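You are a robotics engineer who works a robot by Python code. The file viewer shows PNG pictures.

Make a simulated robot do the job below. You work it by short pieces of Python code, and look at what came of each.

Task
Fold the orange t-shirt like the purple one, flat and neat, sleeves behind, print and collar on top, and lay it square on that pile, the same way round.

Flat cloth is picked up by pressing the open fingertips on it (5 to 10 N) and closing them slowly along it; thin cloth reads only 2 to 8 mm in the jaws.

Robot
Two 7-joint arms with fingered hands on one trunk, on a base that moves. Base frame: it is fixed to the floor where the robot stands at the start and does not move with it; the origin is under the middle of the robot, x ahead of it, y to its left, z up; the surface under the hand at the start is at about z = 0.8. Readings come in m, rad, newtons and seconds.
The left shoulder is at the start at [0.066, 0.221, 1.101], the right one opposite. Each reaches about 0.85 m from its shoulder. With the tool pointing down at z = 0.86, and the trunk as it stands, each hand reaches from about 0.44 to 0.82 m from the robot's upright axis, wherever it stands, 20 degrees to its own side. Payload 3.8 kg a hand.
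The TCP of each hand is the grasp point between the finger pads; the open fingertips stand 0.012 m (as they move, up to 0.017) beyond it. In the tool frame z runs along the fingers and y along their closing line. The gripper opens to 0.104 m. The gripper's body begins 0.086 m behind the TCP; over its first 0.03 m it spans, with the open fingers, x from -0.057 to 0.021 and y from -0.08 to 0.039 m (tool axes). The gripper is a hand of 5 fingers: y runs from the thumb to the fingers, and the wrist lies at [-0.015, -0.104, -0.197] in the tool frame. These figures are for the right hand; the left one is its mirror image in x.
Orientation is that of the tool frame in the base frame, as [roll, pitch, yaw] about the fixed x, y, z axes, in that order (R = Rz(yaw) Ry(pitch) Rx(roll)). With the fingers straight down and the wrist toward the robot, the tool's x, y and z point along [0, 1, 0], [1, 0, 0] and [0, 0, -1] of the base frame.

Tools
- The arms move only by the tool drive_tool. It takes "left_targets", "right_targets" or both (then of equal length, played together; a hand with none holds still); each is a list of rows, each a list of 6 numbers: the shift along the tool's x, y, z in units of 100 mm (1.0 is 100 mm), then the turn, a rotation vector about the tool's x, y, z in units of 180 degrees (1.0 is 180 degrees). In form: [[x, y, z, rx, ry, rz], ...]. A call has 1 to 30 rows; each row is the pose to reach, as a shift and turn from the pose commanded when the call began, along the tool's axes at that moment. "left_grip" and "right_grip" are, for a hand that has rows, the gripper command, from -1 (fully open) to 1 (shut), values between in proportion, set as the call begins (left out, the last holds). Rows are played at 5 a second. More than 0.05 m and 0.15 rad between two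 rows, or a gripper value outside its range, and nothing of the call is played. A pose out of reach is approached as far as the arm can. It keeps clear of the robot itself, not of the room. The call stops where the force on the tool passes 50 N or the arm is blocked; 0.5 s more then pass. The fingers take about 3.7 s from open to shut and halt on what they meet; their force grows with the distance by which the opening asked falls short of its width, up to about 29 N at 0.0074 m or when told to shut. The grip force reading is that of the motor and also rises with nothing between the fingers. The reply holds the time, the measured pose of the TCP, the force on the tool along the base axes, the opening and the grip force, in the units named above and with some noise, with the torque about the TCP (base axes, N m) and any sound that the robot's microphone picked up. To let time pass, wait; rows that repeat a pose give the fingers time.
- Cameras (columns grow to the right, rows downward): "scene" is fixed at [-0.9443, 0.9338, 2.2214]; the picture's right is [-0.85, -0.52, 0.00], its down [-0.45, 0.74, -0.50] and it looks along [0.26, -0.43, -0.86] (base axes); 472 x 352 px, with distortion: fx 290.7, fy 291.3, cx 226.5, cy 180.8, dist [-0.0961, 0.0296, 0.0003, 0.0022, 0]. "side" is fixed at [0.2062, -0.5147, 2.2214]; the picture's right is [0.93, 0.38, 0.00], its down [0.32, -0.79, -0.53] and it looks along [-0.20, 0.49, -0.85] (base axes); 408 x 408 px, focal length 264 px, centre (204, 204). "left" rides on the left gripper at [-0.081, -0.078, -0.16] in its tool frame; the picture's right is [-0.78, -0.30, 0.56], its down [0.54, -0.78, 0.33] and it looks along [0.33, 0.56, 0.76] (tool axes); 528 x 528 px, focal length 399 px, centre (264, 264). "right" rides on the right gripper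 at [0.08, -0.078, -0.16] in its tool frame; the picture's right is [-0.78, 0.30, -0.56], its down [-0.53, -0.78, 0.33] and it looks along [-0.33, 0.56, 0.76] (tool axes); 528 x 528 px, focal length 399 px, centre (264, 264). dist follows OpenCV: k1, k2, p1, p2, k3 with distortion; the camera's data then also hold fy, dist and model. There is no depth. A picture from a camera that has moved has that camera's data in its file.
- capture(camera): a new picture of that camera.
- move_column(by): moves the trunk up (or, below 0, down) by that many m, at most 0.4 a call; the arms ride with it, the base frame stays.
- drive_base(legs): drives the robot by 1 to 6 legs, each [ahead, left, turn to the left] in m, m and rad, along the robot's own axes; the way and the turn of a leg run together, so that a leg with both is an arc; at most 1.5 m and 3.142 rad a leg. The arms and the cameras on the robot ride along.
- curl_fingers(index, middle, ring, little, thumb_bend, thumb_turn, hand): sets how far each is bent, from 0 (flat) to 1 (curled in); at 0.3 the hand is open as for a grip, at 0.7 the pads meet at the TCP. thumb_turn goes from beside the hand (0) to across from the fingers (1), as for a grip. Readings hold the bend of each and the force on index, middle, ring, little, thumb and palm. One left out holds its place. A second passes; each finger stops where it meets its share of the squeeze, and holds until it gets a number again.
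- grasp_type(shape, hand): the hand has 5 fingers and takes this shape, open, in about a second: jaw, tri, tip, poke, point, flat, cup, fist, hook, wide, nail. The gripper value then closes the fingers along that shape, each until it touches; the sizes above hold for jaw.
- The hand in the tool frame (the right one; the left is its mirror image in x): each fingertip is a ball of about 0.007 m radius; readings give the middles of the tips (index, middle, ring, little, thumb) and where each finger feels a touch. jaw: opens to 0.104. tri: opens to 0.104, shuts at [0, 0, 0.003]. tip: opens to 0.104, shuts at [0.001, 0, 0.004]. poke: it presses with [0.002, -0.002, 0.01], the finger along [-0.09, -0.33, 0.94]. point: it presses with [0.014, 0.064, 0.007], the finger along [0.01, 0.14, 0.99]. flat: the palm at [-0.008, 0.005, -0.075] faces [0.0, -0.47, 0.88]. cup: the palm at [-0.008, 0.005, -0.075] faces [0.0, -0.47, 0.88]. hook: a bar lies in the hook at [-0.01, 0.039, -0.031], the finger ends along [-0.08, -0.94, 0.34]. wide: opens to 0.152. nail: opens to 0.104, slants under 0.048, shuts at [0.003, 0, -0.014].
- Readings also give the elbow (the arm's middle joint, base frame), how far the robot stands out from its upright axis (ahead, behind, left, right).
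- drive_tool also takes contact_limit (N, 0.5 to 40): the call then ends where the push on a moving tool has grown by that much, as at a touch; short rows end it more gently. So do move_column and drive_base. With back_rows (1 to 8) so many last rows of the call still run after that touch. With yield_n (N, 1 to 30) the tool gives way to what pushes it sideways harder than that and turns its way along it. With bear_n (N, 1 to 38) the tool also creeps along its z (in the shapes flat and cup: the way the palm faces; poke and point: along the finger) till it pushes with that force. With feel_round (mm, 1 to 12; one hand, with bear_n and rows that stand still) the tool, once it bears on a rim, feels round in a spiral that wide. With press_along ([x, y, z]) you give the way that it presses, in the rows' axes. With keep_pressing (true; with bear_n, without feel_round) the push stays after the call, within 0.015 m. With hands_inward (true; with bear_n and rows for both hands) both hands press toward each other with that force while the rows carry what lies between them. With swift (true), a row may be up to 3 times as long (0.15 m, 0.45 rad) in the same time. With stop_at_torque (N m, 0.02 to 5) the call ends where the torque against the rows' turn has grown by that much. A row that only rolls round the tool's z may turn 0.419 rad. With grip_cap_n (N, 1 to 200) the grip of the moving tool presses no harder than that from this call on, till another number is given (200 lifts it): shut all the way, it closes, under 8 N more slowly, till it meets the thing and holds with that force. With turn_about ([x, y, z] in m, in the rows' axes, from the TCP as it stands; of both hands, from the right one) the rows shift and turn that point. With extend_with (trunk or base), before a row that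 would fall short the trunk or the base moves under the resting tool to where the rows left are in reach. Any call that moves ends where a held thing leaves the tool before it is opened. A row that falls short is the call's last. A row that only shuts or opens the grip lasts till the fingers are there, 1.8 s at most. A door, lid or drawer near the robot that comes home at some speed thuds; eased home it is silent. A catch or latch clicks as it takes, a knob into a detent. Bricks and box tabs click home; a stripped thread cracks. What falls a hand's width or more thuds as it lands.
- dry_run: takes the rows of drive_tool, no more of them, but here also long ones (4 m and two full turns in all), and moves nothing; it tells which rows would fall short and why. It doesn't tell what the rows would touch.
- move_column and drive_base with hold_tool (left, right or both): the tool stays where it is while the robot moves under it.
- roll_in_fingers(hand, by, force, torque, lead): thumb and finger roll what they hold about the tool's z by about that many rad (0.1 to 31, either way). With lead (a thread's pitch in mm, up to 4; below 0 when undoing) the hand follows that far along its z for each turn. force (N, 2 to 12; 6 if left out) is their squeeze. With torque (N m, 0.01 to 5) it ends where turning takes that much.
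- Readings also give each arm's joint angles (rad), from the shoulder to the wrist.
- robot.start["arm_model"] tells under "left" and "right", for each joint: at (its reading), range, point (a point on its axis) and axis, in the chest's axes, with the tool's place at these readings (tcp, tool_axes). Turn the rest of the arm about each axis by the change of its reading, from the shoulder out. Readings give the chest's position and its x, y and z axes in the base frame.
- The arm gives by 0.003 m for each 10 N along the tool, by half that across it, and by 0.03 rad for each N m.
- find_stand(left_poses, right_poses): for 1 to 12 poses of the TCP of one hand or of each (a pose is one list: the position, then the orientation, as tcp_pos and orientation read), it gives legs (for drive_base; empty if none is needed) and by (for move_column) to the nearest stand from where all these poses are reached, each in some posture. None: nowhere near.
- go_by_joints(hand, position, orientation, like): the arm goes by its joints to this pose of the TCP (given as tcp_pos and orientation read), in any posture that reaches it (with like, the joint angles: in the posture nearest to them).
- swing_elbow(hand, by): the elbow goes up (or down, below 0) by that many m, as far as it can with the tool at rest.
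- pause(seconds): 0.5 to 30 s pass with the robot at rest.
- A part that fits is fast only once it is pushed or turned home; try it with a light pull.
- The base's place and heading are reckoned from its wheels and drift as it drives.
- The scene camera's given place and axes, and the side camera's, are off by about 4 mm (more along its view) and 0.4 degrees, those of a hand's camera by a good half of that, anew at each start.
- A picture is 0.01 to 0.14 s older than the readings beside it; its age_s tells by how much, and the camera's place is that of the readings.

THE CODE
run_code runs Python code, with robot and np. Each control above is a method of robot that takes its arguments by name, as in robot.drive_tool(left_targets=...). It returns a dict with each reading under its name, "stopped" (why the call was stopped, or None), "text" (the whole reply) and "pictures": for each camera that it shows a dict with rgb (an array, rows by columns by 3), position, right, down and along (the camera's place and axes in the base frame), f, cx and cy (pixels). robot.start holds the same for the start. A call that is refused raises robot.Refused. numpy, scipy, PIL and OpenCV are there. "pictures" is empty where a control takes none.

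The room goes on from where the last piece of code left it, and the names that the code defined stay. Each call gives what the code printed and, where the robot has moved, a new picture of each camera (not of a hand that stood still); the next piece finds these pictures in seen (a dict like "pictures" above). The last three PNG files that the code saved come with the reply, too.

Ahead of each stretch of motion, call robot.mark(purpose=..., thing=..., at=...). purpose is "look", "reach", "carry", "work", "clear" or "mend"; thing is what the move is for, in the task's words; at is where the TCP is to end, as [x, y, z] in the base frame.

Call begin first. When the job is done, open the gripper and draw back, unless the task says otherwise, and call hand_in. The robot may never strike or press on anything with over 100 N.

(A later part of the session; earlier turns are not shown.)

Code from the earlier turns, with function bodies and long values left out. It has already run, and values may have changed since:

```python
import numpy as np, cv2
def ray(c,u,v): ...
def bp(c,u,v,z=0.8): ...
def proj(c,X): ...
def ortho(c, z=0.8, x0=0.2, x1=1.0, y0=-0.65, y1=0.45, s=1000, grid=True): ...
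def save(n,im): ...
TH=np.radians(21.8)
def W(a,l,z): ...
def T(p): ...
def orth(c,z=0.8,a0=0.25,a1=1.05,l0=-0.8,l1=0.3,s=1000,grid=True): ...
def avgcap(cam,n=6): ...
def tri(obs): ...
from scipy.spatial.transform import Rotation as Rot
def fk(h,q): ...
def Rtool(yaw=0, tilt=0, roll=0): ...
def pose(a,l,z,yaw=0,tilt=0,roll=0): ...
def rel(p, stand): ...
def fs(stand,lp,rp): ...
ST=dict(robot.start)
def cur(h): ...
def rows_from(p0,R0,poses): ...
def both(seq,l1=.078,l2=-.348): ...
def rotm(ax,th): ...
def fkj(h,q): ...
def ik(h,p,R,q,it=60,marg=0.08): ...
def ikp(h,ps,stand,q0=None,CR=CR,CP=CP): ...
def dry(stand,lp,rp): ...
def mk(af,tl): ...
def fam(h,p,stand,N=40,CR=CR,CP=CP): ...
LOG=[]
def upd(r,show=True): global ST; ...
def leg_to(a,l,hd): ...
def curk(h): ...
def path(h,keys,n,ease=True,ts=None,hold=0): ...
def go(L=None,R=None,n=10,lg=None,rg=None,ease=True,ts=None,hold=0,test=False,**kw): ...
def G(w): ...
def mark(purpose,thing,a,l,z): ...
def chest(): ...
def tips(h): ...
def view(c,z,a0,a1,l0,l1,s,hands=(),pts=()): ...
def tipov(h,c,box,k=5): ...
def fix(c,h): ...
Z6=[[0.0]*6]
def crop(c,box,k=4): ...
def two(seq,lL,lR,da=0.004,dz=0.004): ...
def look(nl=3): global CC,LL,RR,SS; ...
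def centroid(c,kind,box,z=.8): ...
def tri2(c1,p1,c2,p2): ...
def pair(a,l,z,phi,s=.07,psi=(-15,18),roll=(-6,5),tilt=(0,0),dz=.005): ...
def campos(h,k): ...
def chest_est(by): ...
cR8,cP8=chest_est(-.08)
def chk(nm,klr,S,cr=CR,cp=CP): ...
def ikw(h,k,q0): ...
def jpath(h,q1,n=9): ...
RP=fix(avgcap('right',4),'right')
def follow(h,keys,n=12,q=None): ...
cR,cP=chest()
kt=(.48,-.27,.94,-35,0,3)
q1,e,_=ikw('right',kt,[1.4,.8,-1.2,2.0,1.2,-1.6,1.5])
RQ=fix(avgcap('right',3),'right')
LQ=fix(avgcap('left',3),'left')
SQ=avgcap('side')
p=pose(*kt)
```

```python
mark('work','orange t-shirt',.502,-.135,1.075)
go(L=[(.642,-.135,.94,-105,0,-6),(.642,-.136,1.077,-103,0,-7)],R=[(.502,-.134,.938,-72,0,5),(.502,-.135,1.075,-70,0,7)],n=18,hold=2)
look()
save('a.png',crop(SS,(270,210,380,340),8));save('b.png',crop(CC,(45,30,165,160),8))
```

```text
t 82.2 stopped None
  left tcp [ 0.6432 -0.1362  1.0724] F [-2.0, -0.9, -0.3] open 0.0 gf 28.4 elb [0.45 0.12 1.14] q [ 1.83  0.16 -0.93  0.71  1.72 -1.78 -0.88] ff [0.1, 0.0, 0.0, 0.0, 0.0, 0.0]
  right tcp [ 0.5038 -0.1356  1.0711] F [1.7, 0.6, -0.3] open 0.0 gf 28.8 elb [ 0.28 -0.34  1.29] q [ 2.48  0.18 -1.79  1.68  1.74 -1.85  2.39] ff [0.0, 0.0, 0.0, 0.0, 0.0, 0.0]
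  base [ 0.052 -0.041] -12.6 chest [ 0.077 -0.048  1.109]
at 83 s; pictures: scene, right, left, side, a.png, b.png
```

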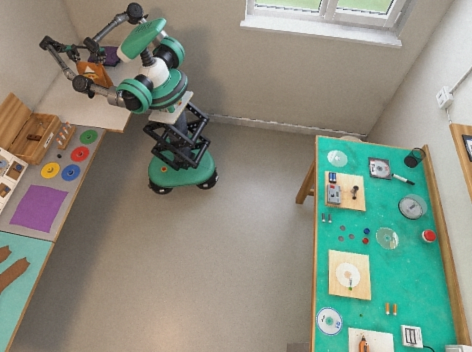

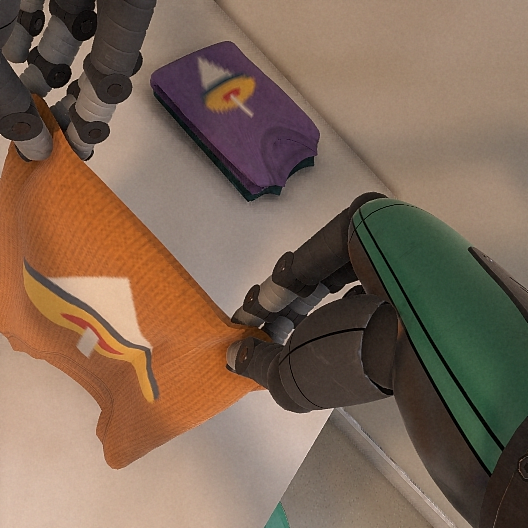

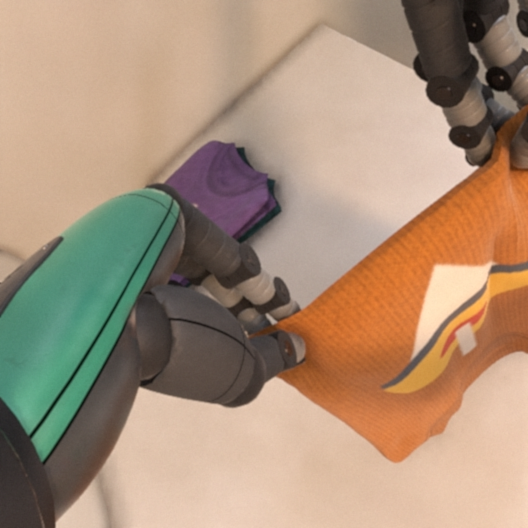

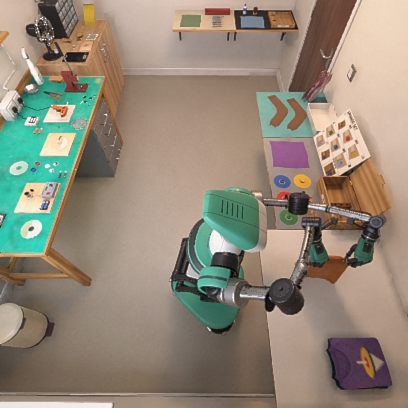

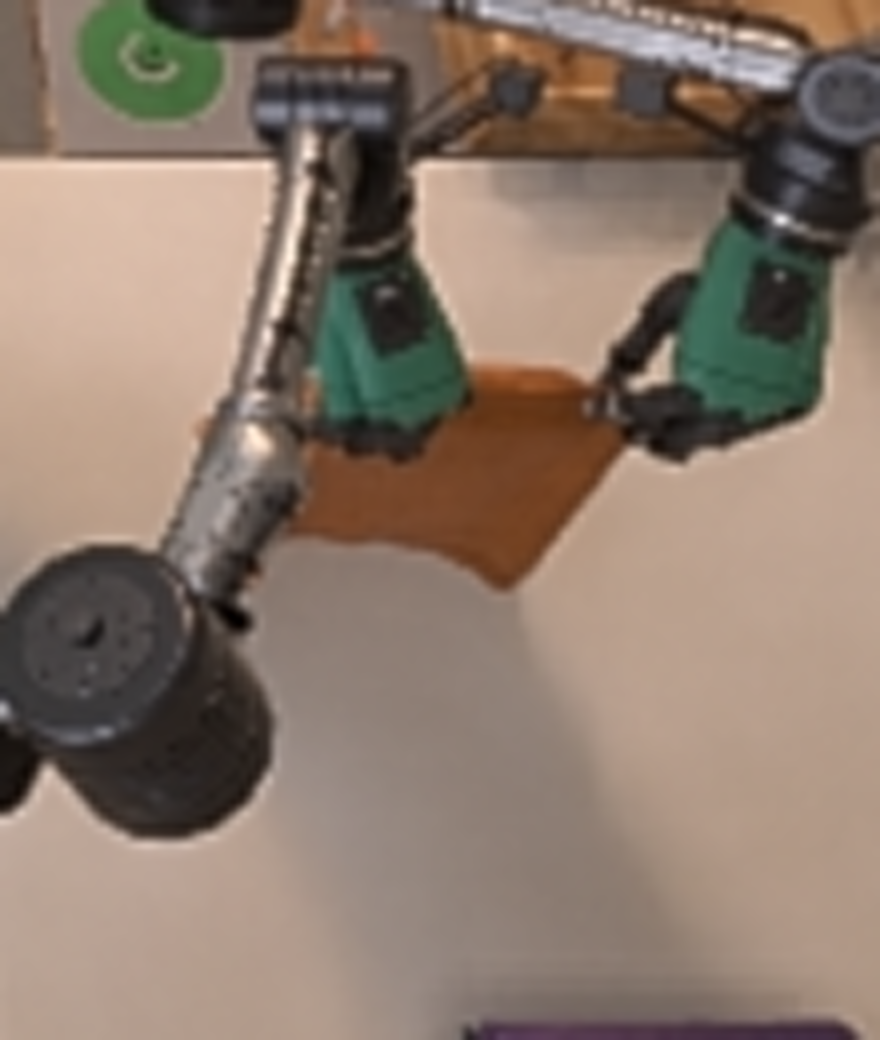

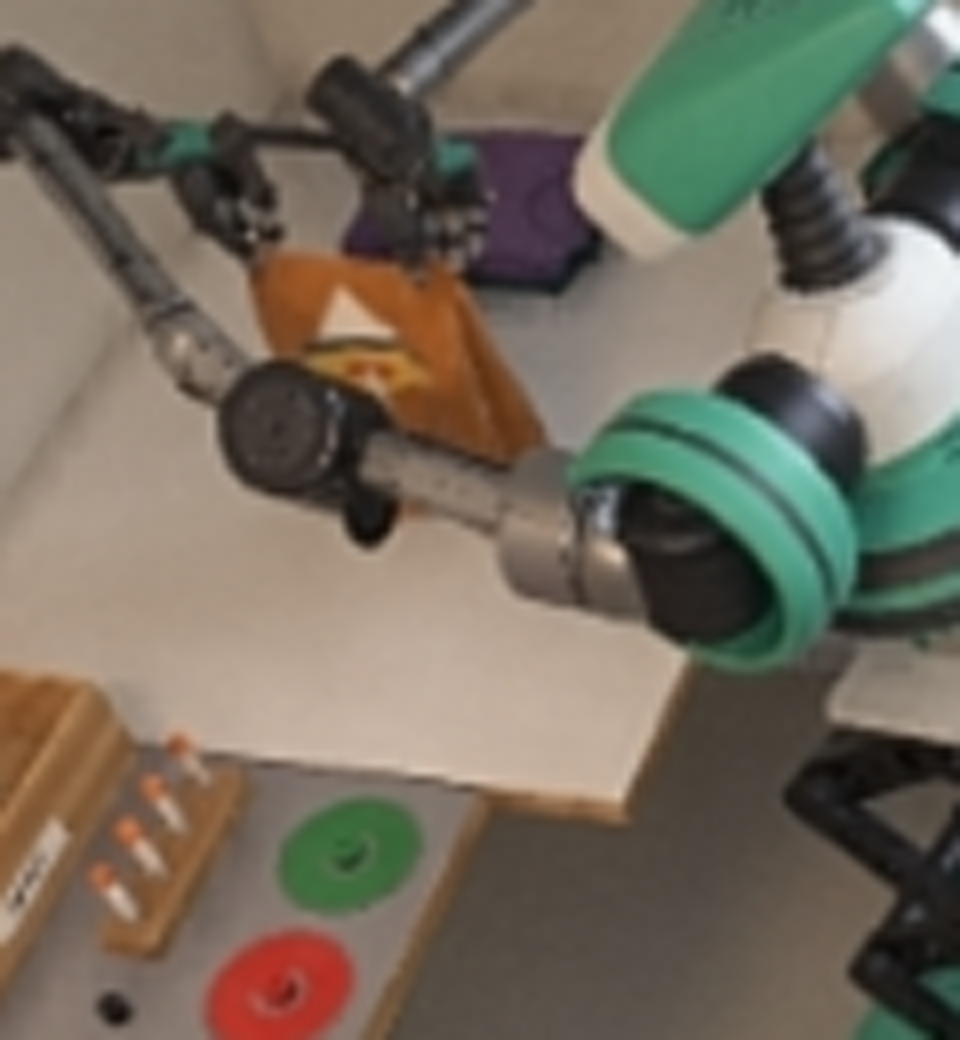

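```python
def atlen(c,u,v,P0,Ln):
    d=ray(c,u,v);d/=np.linalg.norm(d);o=np.array(c['position'])-P0;b=o@d;t=-b+np.sqrt(b*b-o@o+Ln*Ln);return T(c['position']+t*d).round(3)
pl,pr=cur('left')[0],cur('right')[0]
print('far shoulder',atlen(LL,395,462,pl,.225),'near shoulder',atlen(RR,117,468,pr,.225))
print('far hem',atlen(SS,270+507/8-.44,210+590/8-.44,pl,.215))
X,e=tri([(RR,132,278),(LL,434,265)]);print('cone tip',T(X).round(3),e)
X,e=tri([(RR,86,356),(LL,467,352)]);print('stick',T(X).round(3),e)
def pk(seq):
    Ls=[];Rs=[]
    for s_ in seq:
        kl,kr=pair(*s_[:4],s=.0685,psi=s_[4],roll=s_[5],tilt=s_[6],dz=.002);Ls.append(kl);Rs.append(kr)
    return dict(L=Ls,R=Rs)
turn=[(.565,-.21,1.075,-62,(-17,14),(-10,6),(6,6)),(.535,-.32,1.075,-30,(-21,7),(-13,3),(14,14)),(.49,-.42,1.075,1,(-25,0),(-15,0),(20,20))]
go(**pk(turn),n=26,test=True)
for h,k in(('left','L'),('right','R')):
    q,e=follow(h,pk(turn)[k],26);print(h,q.round(2),e,T(cR@fkj(h,q)[2][3]+cP).round(2))
```

```text
far shoulder [ 0.671 -0.085  0.855] near shoulder [ 0.481 -0.078  0.855]
far hem [ 0.656 -0.189  0.864]
cone tip [ 0.566 -0.122  1.046] [array([-0.3,  0.2]), array([-0.3, -0.3])]
stick [ 0.566 -0.114  0.881] [array([-1.6,  1.2]), array([-1.3, -1.6])]
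DRY: every row is in reach
left [ 1.78 -0.01 -1.25  1.69  0.65 -1.55  1.49] 0.00016477247110926026 [0.44 0.07 1.11]
right [ 2.57  1.6  -1.98  2.07  1.47 -0.97  0.3 ] 0.0005399125756661828 [ 0.02 -0.56  1.11]
at 83 s; pictures: scene, side
```

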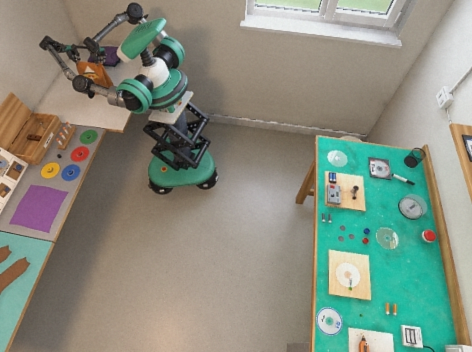

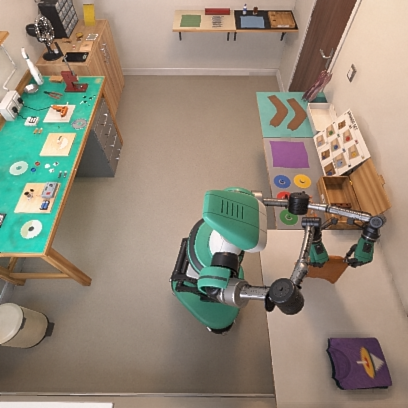

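```python
turn=[(.575,-.215,1.082,-62,(-17,14),(-10,6),(5,5)),(.565,-.33,1.09,-28,(-21,7),(-13,3),(10,10)),(.525,-.446,1.095,6,(-24,0),(-15,0),(15,15))]
go(**pk(turn),n=26,test=True)
S3=(0.15,-0.09,-17)
lay=[(.59,-.533,1.015,1.5,(-24,0),(-15,0),(15,15)),(.68,-.531,.96,1.5,(-23,0),(-16,0),(9,9)),(.75,-.529,.90,1.5,(-22,0),(-17,0),(5,5)),(.808,-.528,.852,1.5,(-20,0),(-18,0),(3,3)),(.83,-.528,.88,1.5,(-20,0),(-18,0),(10,10))]
for h,k in(('left','L'),('right','R')):
    q,e=follow(h,pk(turn)[k],26);print(h,q.round(2),round(e,4),T(cR@fkj(h,q)[2][3]+cP).round(2))
    for e,q_,el in ikp(h,[pose(*x) for x in pk(lay)[k]],S3,q,cR8,cP8):
        print('   ',round(e,4),q_.round(2),T(Rot.from_euler('z',TH+np.radians(S3[2])).apply(el)+W(S3[0],S3[1],0)).round(3))
```

```text
DRY: every row is in reach
left [ 1.91 -0.13 -1.27  1.39  0.79 -1.51  1.47] 0.0002 [0.42 0.03 1.15]
    0.0002 [ 2.02 -0.14 -1.23  1.46  0.76 -1.6   1.5 ] [ 0.553 -0.055  1.061]
    0.0001 [ 1.91 -0.08 -1.25  1.26  0.8  -1.39  1.32] [ 0.565 -0.04   1.031]
    0.0002 [ 1.83 -0.1  -1.26  0.99  0.84 -1.19  1.15] [ 0.562 -0.046  1.008]
    0.0004 [ 1.81 -0.23 -1.24  0.58  0.9  -1.    0.95] [ 0.542 -0.078  1.002]
    0.0002 [ 1.84 -0.22 -1.27  0.6   0.83 -0.95  1.03] [ 0.545 -0.074  1.01 ]
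right [ 2.46  1.39 -1.9   1.74  1.71 -1.    0.05] 0.0006 [ 0.07 -0.56  1.15]
    0.0002 [ 2.57  1.47 -1.82  1.83  1.7  -1.06  0.07] [ 0.138 -0.619  1.047]
    0.0001 [ 2.43  1.15 -1.92  1.54  1.74 -0.93  0.05] [ 0.224 -0.611  1.081]
    0.0002 [ 2.25  0.88 -1.94  1.22  1.84 -0.84 -0.04] [ 0.303 -0.586  1.079]
    0.0007 [ 2.07  0.62 -1.89  0.81  1.96 -0.83 -0.21] [ 0.374 -0.542  1.052]
    0.0002 [ 2.07  0.61 -1.85  0.8   1.97 -0.75 -0.24] [ 0.374 -0.541  1.054]
at 83 s; pictures: scene, side
```

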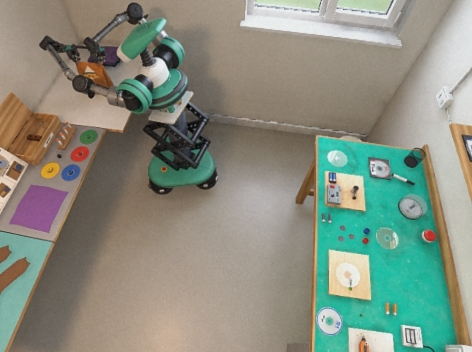

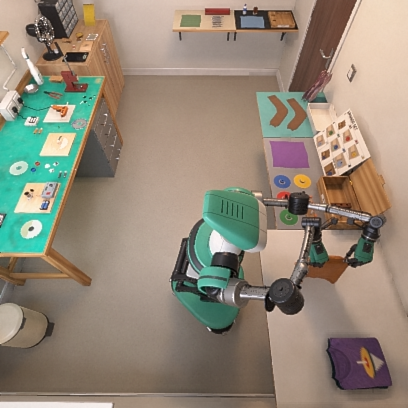

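```python
mark('carry','orange t-shirt',.565,-.33,1.09)
r=go(**pk([turn[0],(.565,-.33,1.09,-28,(-21,7),(-13,3),(14,14))]),n=20)
if r and not r['stopped']:
    print(fam('right',pose(*curk('right')),(0.052,-0.041,-12.6)))
```

```text
t 87.7 stopped None
  left tcp [ 0.5971 -0.2707  1.0929] F [-0.2, -2.1, -0.4] open 0.0 gf 29.2 elb [0.46 0.16 1.1 ] q [ 1.71  0.29 -1.06  1.5   1.18 -1.2   0.62] ff [0.0, 0.0, 0.1, 0.0, 0.0, 0.0]
  right tcp [ 0.534  -0.3904  1.0914] F [-0.2, 2.1, -0.3] open 0.0 gf 29.1 elb [ 0.12 -0.54  1.2 ] q [ 2.56  1.14 -1.97  2.09  1.24 -1.24  1.16] ff [0.0, 0.0, 0.0, 0.1, 0.0, 0.1]
  base [ 0.052 -0.041] -12.6 chest [ 0.077 -0.048  1.109]
 flip sw  -38(l-0.52 z1.02)..   8(l-0.54) min l -0.55; norm sw  -46(l-0.50 z1.00)..   4(l-0.55) min l -0.55;
at 88 s; pictures: scene, right, left, side
```

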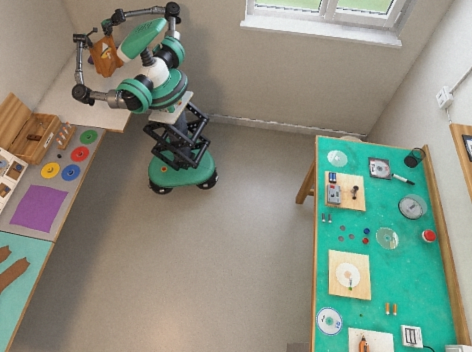

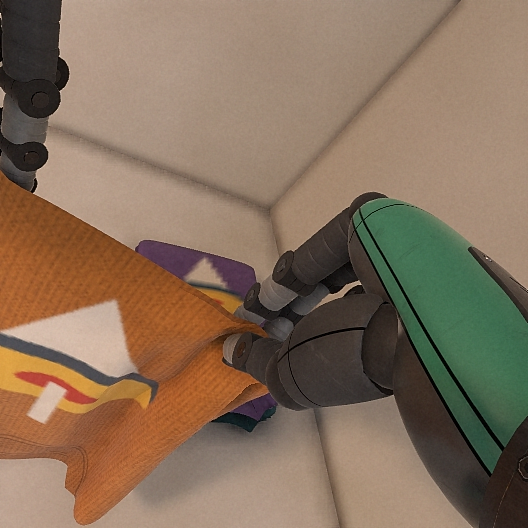

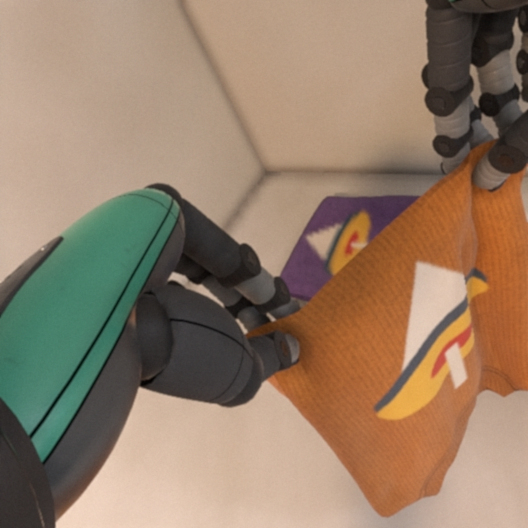

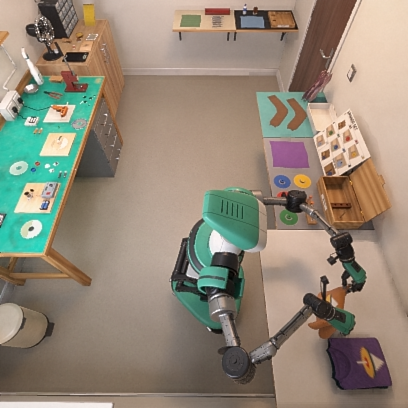

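```python
look()
save('a.png',crop(LL,(230,130,528,528),2.5));save('b.png',crop(RR,(0,150,330,528),2.5));save('c.png',np.hstack([crop(CC,(70,15,150,95),8),crop(SS,(295,270,375,350),8)]))
pl,pr=cur('left')[0],cur('right')[0]
print(curk('left').round(3),curk('right').round(3))
print('L shoulder',atlen(LL,385,516,pl,.225),'R shoulder',atlen(RR,84,525,pr,.225))
```

```text
[  0.597  -0.271   1.093 -48.889  13.67  -13.35 ] [  0.534  -0.39    1.091 -20.757  14.186   2.922]
L shoulder [ 0.58  -0.235  0.871] R shoulder [ 0.484 -0.378  0.872]
at 88 s; pictures: a.png, b.png, c.png
```

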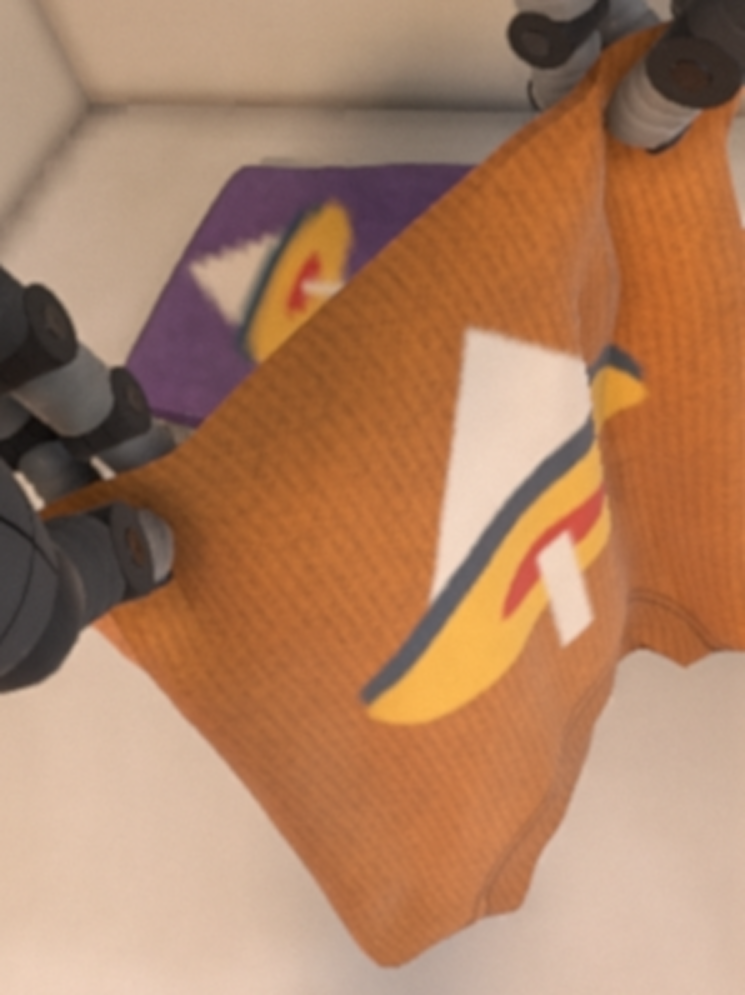

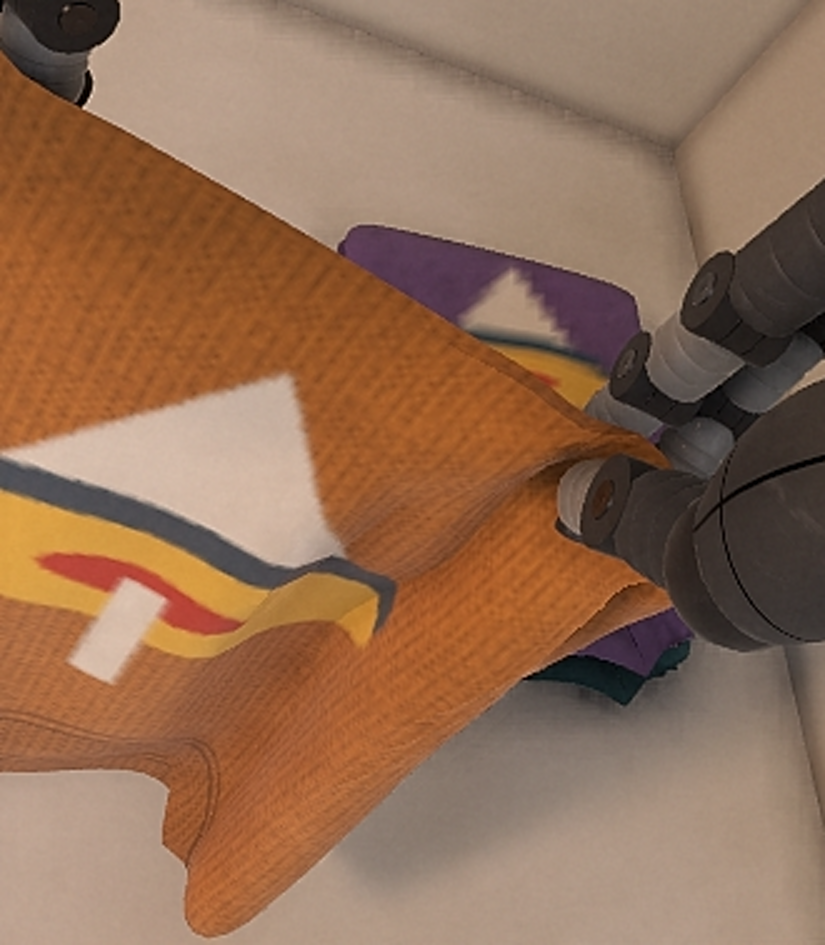

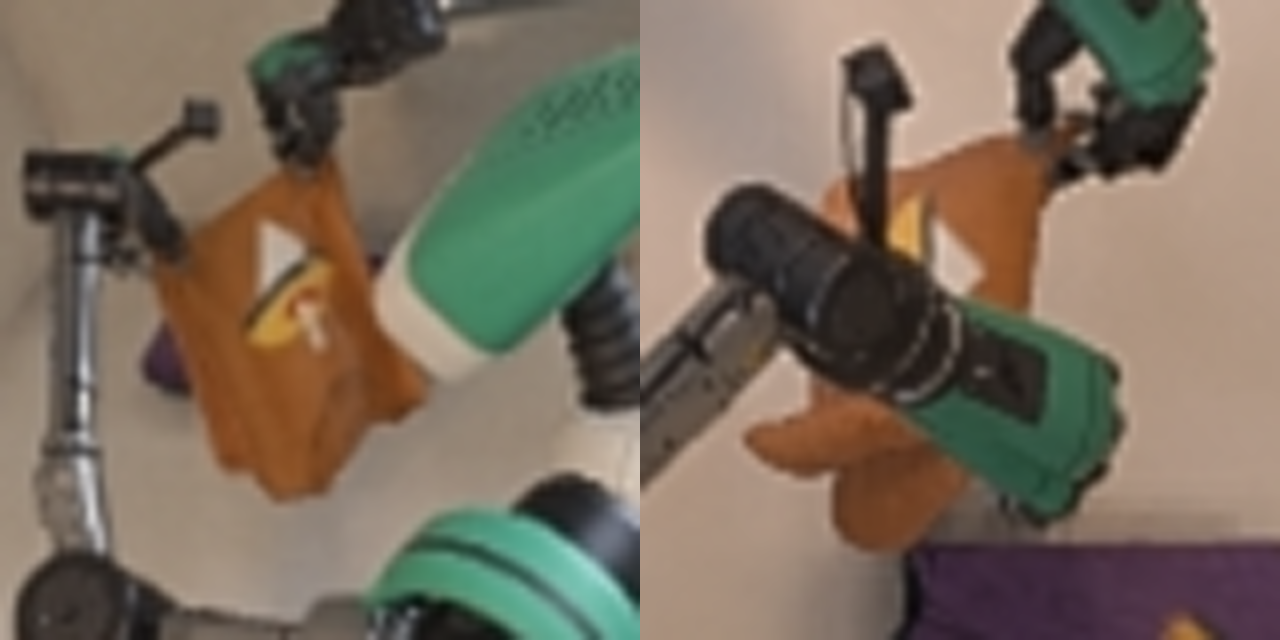

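```python
mark('carry','orange t-shirt',.534,-.39,1.09)
upd(robot.swing_elbow(hand='right',by=-0.19))
def pk(seq,s=.0665):
    Ls=[];Rs=[]
    for s_ in seq:
        kl,kr=pair(*s_[:4],s=s,psi=s_[4],roll=s_[5],tilt=s_[6],dz=.002);Ls.append(kl);Rs.append(kr)
    return dict(L=Ls,R=Rs)
for S3 in [(0.15,-0.09,-17),(0.15,-0.11,-18),(0.15,-0.12,-20)]:
    print(S3)
    lay=[(.59,-.533,1.015,1.5,(-23,9),(-4,4),(3,3)),(.68,-.531,.96,1.5,(-23,8),(-5,4),(2,2)),(.75,-.529,.90,1.5,(-23,7),(-9,3),(2,2)),(.808,-.528,.852,1.5,(-21,6),(-14,2),(3,3)),(.83,-.528,.88,1.5,(-20,4),(-18,0),(10,10))]
    for h,k in(('left','L'),('right','R')):
        for e,q_,el in ikp(h,[pose(*x) for x in pk(lay)[k]],S3,ST[h+'_joint angles'],cR8,cP8):
            print('   ',h,round(e,4),q_.round(2),T(Rot.from_euler('z',TH+np.radians(S3[2])).apply(el)+W(S3[0],S3[1],0)).round(3))
print([np.linalg.norm(campos('left',a)-campos('right',b)).round(3) for a,b in zip(*pk(lay).values())])
```

```text
t 90.8 stopped None
  left tcp [ 0.5974 -0.2705  1.0931] F [-0.1, -2.8, -0.6] open 0.0 gf 29.7 elb [0.46 0.16 1.1 ] q [ 1.72  0.3  -1.07  1.5   1.19 -1.19  0.62] ff [0.0, 0.0, 0.1, 0.1, 0.0, 0.0]
  right tcp [ 0.533  -0.3902  1.0907] F [0.2, 2.2, -0.4] open 0.0 gf 28.9 elb [ 0.22 -0.5   1.01] q [ 1.21  0.74 -0.38  2.09  0.69 -1.87  0.74] ff [0.1, 0.0, 0.0, 0.0, 0.1, 0.0]
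  base [ 0.052 -0.041] -12.6 chest [ 0.077 -0.048  1.108]
(0.15, -0.09, -17)
    left 0.0006 [ 2.13 -0.3  -1.21  1.1   0.97 -1.68  1.25] [ 0.52  -0.091  1.089]
    left 0.0002 [ 2.02 -0.26 -1.26  0.94  0.94 -1.48  1.1 ] [ 0.535 -0.082  1.06 ]
    left 0.0004 [ 1.91 -0.24 -1.29  0.77  0.92 -1.25  0.99] [ 0.541 -0.079  1.029]
    left 0.0008 [ 1.85 -0.32 -1.26  0.44  0.94 -1.    0.86] [ 0.526 -0.098  1.013]
    left 0.0006 [ 1.85 -0.23 -1.29  0.57  0.86 -0.94  1.02] [ 0.542 -0.079  1.013]
    right 0.0003 [ 1.39  0.9  -0.18  1.56  1.3  -1.82 -0.13] [ 0.279 -0.596  0.953]
    right 0.0001 [ 1.47  0.73 -0.35  1.31  1.14 -1.66 -0.22] [ 0.327 -0.571  0.949]
    right 0.0002 [ 1.52  0.58 -0.44  1.04  1.02 -1.47 -0.32] [ 0.364 -0.543  0.948]
    right 0.0007 [ 1.61  0.42 -0.5   0.68  0.96 -1.26 -0.46] [ 0.402 -0.508  0.966]
    right 0.0001 [ 1.61  0.42 -0.48  0.74  0.94 -1.17 -0.42] [ 0.401 -0.509  0.965]
(0.15, -0.11, -18)
    left 0.0004 [ 2.1  -0.21 -1.2   1.24  0.98 -1.72  1.29] [ 0.539 -0.095  1.085]
    left 0.0001 [ 2.   -0.14 -1.26  1.1   0.94 -1.52  1.14] [ 0.555 -0.081  1.055]
    left 0.0002 [ 1.88 -0.1  -1.29  0.96  0.91 -1.3   1.05] [ 0.563 -0.073  1.022]
    left 0.0004 [ 1.81 -0.13 -1.28  0.74  0.9  -1.08  0.97] [ 0.559 -0.08   1.   ]
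    left 0.0003 [ 1.82 -0.07 -1.29  0.82  0.81 -1.01  1.1 ] [ 0.568 -0.064  1.002]
    right 0.0001 [ 1.4   0.86 -0.2   1.61  1.29 -1.83 -0.08] [ 0.28  -0.613  0.949]
    right 0.0001 [ 1.46  0.7  -0.37  1.36  1.12 -1.66 -0.17] [ 0.327 -0.588  0.945]
    right 0.0001 [ 1.5   0.55 -0.46  1.1   1.01 -1.47 -0.27] [ 0.362 -0.56   0.943]
    right 0.0005 [ 1.59  0.39 -0.52  0.75  0.95 -1.27 -0.39] [ 0.398 -0.526  0.958]
    right 0.0 [ 1.59  0.39 -0.51  0.8   0.92 -1.17 -0.35] [ 0.398 -0.527  0.957]
(0.15, -0.12, -20)
    left 0.0003 [ 2.09 -0.12 -1.2   1.34  0.99 -1.76  1.32] [ 0.554 -0.099  1.082]
    left 0.0001 [ 1.98 -0.04 -1.26  1.21  0.94 -1.56  1.17] [ 0.571 -0.082  1.051]
    left 0.001 [ 1.87  0.01 -1.28  1.09  0.9  -1.34  1.09] [ 0.58  -0.068  1.016]
    left 0.0002 [ 1.78 -0.   -1.28  0.9   0.88 -1.12  1.03] [ 0.578 -0.071  0.993]
    left 0.0001 [ 1.79  0.05 -1.28  0.97  0.79 -1.05  1.14] [ 0.584 -0.057  0.995]
    right 0.0001 [ 1.43  0.8  -0.24  1.62  1.27 -1.82 -0.06] [ 0.28  -0.621  0.948]
    right 0.0001 [ 1.49  0.64 -0.4   1.36  1.11 -1.65 -0.15] [ 0.325 -0.595  0.946]
    right 0.0001 [ 1.52  0.49 -0.5   1.09  1.   -1.46 -0.25] [ 0.36  -0.566  0.945]
    right 0.0006 [ 1.61  0.33 -0.55  0.72  0.94 -1.25 -0.38] [ 0.395 -0.531  0.962]
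    right 0.0 [ 1.61  0.33 -0.53  0.77  0.92 -1.16 -0.34] [ 0.395 -0.531  0.961]
[np.float64(0.049), np.float64(0.049), np.float64(0.055), np.float64(0.062), np.float64(0.069)]
at 91 s; pictures: scene, side
```

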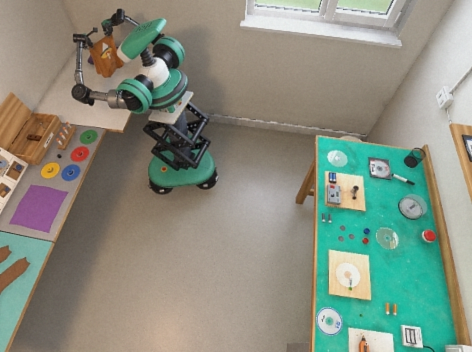

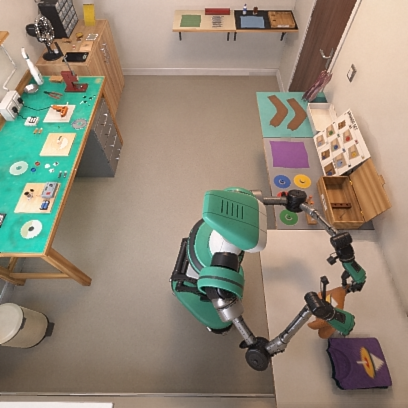

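```python
t2=[(.55,-.385,1.093,-10,(-22,9),(-7,4),(8,8)),(.531,-.43,1.095,6.9,(-23,9),(-3,4),(4,4))]
mark('carry','orange t-shirt',.531,-.43,1.095)
r=go(**pk(t2),n=14,hold=2)
if r:
    look()
    save('a.png',crop(LL,(230,130,528,528),2.5));save('b.png',crop(RR,(0,130,330,528),2.5));save('c.png',np.hstack([crop(CC,(75,15,155,95),8),crop(SS,(285,290,365,370),8)]))
```

```text
t 95.2 stopped None
  left tcp [ 0.5235 -0.3641  1.0963] F [1.4, -2.4, -0.1] open 0.0 gf 28.9 elb [0.39 0.01 1.2 ] q [ 2.13 -0.22 -1.42  1.09  1.18 -1.53  1.27] ff [0.0, 0.0, 0.0, 0.0, 0.0, 0.1]
  right tcp [ 0.5403 -0.4957  1.0951] F [-1.4, 2.0, -0.4] open 0.0 gf 28.5 elb [ 0.22 -0.52  1.04] q [ 1.32  0.8  -0.22  1.48  1.22 -1.79 -0.17] ff [0.0, 0.1, 0.0, 0.1, 0.1, 0.0]
  base [ 0.052 -0.041] -12.6 chest [ 0.077 -0.048  1.108]
at 96 s; pictures: scene, right, left, side, a.png, b.png, c.png
```

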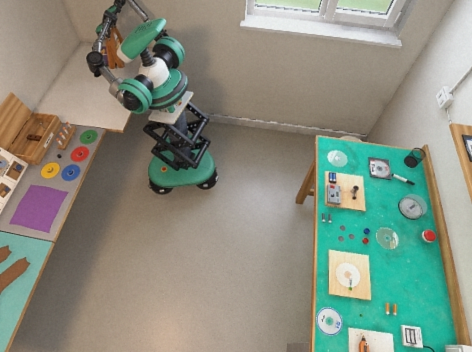

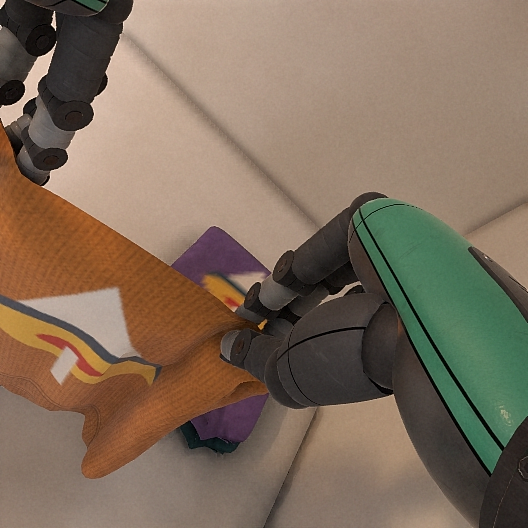

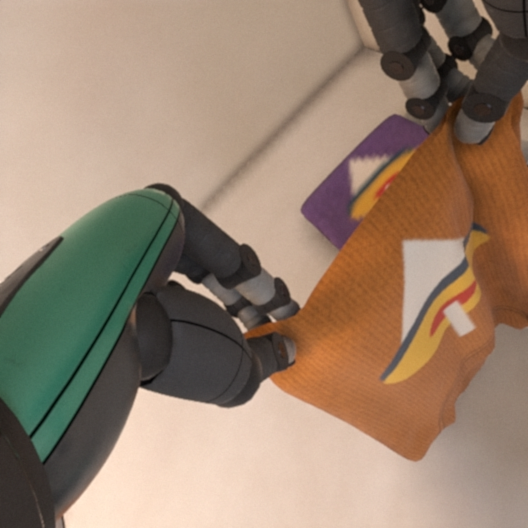

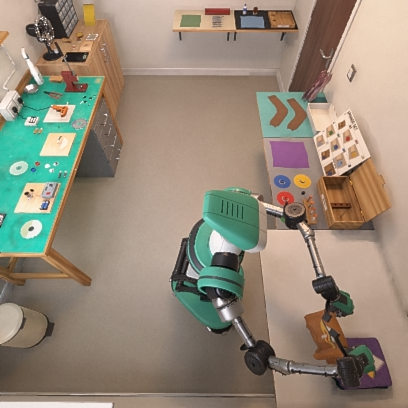

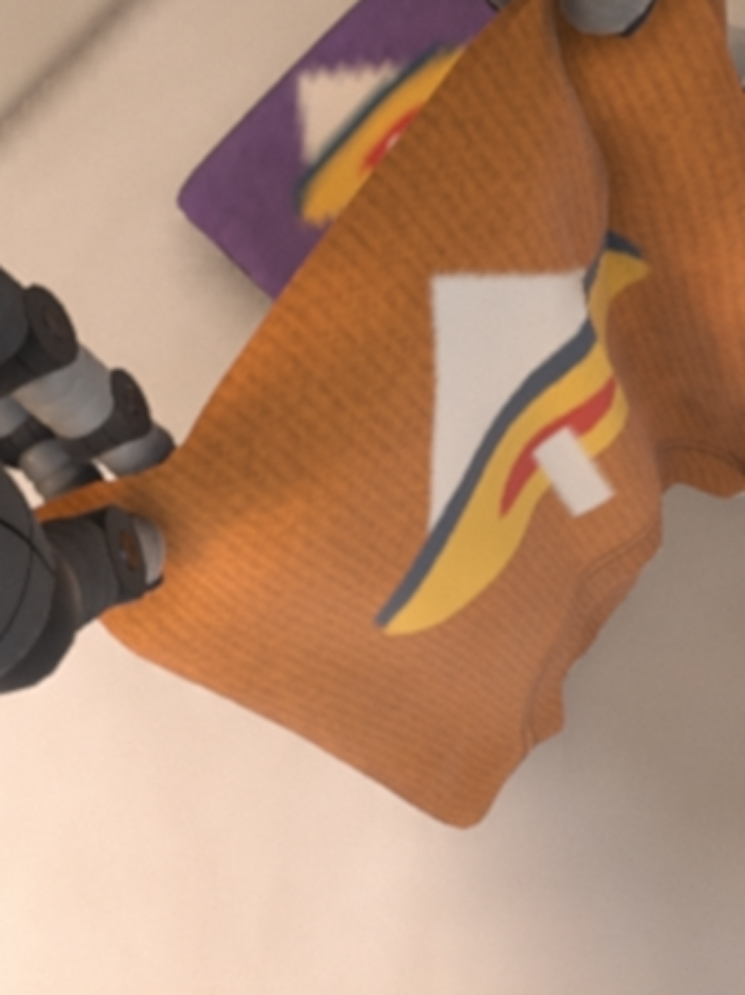

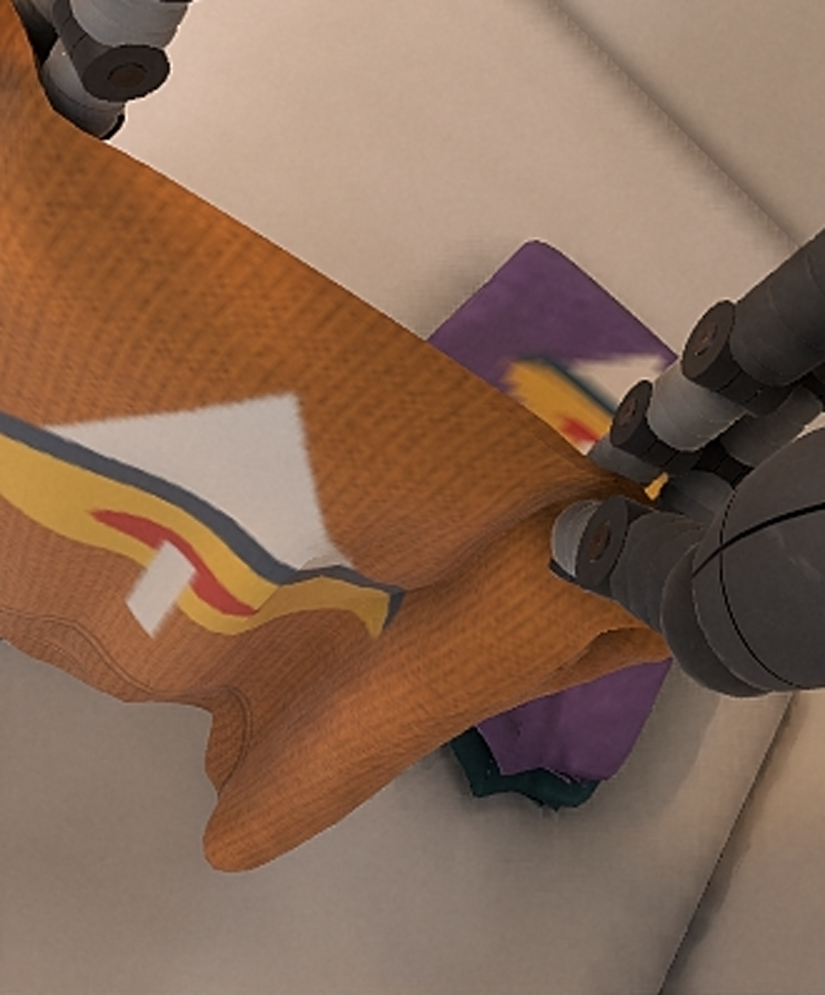

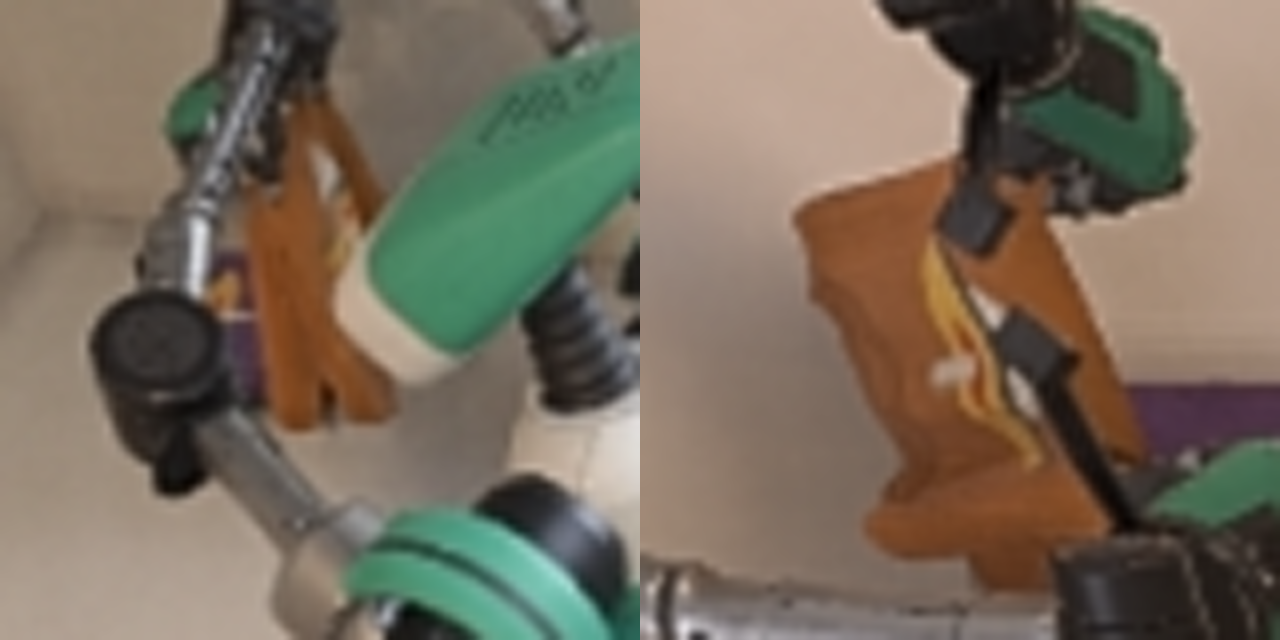

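```python
def tips_r(r,h):
    p=np.array(r[h+'_tcp_pos']);R=Rot.from_euler('xyz',r[h+'_orientation']);return np.array([T(p+R.apply(t)) for t in r[h+'_fingertips']])
for r in LOG[-6:]:
    a,b=tips_r(r,'left'),tips_r(r,'right');ca,cb=(a[0]+a[4])/2,(b[0]+b[4])/2
    print(r['time_s'],np.linalg.norm(ca-cb).round(4),np.linalg.norm(a[0]-b[0]).round(4),np.linalg.norm(a[4]-b[4]).round(4),T(r['left_ft_force']).round(1),T(r['right_ft_force']).round(1),r['left_fingertips'][4],r['right_fingertips'][4])
def sp(u,v): return (285+(u-640)/8-.44,290+v/8-.44)
pl,pr=cur('left')[0],cur('right')[0]
for nm,obs in {'Lsh':[(LL,418,461),(SS,*sp(797,215))],'Rsh':[(RR,88,478),(SS,*sp(866,525))],'stick':[(RR,56,380),(LL,467,333)],'tip':[(RR,118,288),(LL,403,240)]}.items():
    X,e=tri(obs);print(nm,T(X).round(3),e)
print('L',atlen(LL,418,461,pl,.225),'R',atlen(RR,88,478,pr,.225))
```

```text
73.8 0.1296 0.1062 0.153 [ 0.5 -0.6  5.5] [ 0.3 -0.9  7.3] [0.0, -0.0312, 0.0035] [0.0005, -0.0318, 0.0035]
78.2 0.1284 0.1184 0.1385 [-0.5 -0.4  7.2] [0.9 1.2 6.2] [-0.0011, -0.0101, 0.0023] [0.0011, -0.0109, 0.0035]
82.2 0.1311 0.1216 0.1406 [-2.2 -0.1 -0.3] [ 1.8 -0.1 -0.3] [-0.0022, -0.0089, 0.0031] [0.0011, -0.0089, 0.0036]
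87.7 0.1264 0.1185 0.1344 [-1.  -1.9 -0.4] [ 0.6  2.  -0.3] [0.0012, -0.0087, 0.004] [0.0042, -0.0084, 0.0029]
90.8 0.1269 0.119 0.1349 [-1.1 -2.6 -0.6] [ 1.   2.  -0.4] [0.0012, -0.0087, 0.004] [0.0042, -0.0084, 0.0029]
95.2 0.1238 0.1152 0.1325 [ 0.4 -2.7 -0.1] [-0.6  2.4 -0.4] [0.0023, -0.009, 0.0028] [0.0066, -0.0077, 0.0029]
Lsh [ 0.493 -0.339  0.827] [array([ 2.6, -1.9]), array([-0. , -0.7])]
Rsh [ 0.482 -0.507  0.873] [array([ 2.3, -0. ]), array([-0.3, -0.3])]
stick [ 0.497 -0.437  0.983] [array([ 2.2, -5.4]), array([5.5, 1.9])]
tip [ 0.511 -0.435  1.098] [array([ 1.1, -2.3]), array([2.2, 1. ])]
L [ 0.484 -0.343  0.876] R [ 0.48  -0.505  0.878]
at 96 s; pictures: none, as the robot has not moved
```

```python
mark('carry','orange t-shirt',.531,-.43,1.095)
r=go(**pk([(.531,-.43,1.095,6.9,(-22,16),(-4,0),(4,2))],s=.0645),n=4,hold=2)
def show_hang():
    look()
    save('a.png',crop(LL,(230,130,528,528),2.5));save('b.png',crop(RR,(0,130,330,528),2.5));save('c.png',np.hstack([crop(CC,(75,15,155,95),8),crop(SS,(285,290,365,370),8)]))
if r: show_hang();print(T(ST['left_ft_force']),T(ST['right_ft_force']),ST['right_fingertips'][4])
```

```text
t 97.6 stopped None
  left tcp [ 0.5232 -0.3653  1.0966] F [1.1, -1.6, -0.3] open 0.0 gf 29.5 elb [0.39 0.01 1.22] q [ 2.21 -0.22 -1.52  1.08  1.31 -1.47  1.3 ] ff [0.0, 0.1, 0.0, 0.0, 0.0, 0.0]
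  right tcp [ 0.5381 -0.4945  1.0951] F [-0.9, 0.8, -0.5] open 0.0 gf 28.8 elb [ 0.22 -0.52  1.05] q [ 1.37  0.81 -0.29  1.45  1.25 -1.81 -0.29] ff [0.0, 0.1, 0.1, 0.0, 0.0, 0.0]
  base [ 0.052 -0.041] -12.6 chest [ 0.077 -0.048  1.108]
[ 0.42714587 -1.89408194 -0.3       ] [-0.53854298  1.07701971 -0.5       ] [0.0062, -0.0067, 0.0034]
at 99 s; pictures: scene, right, side, a.png, b.png, c.png
```

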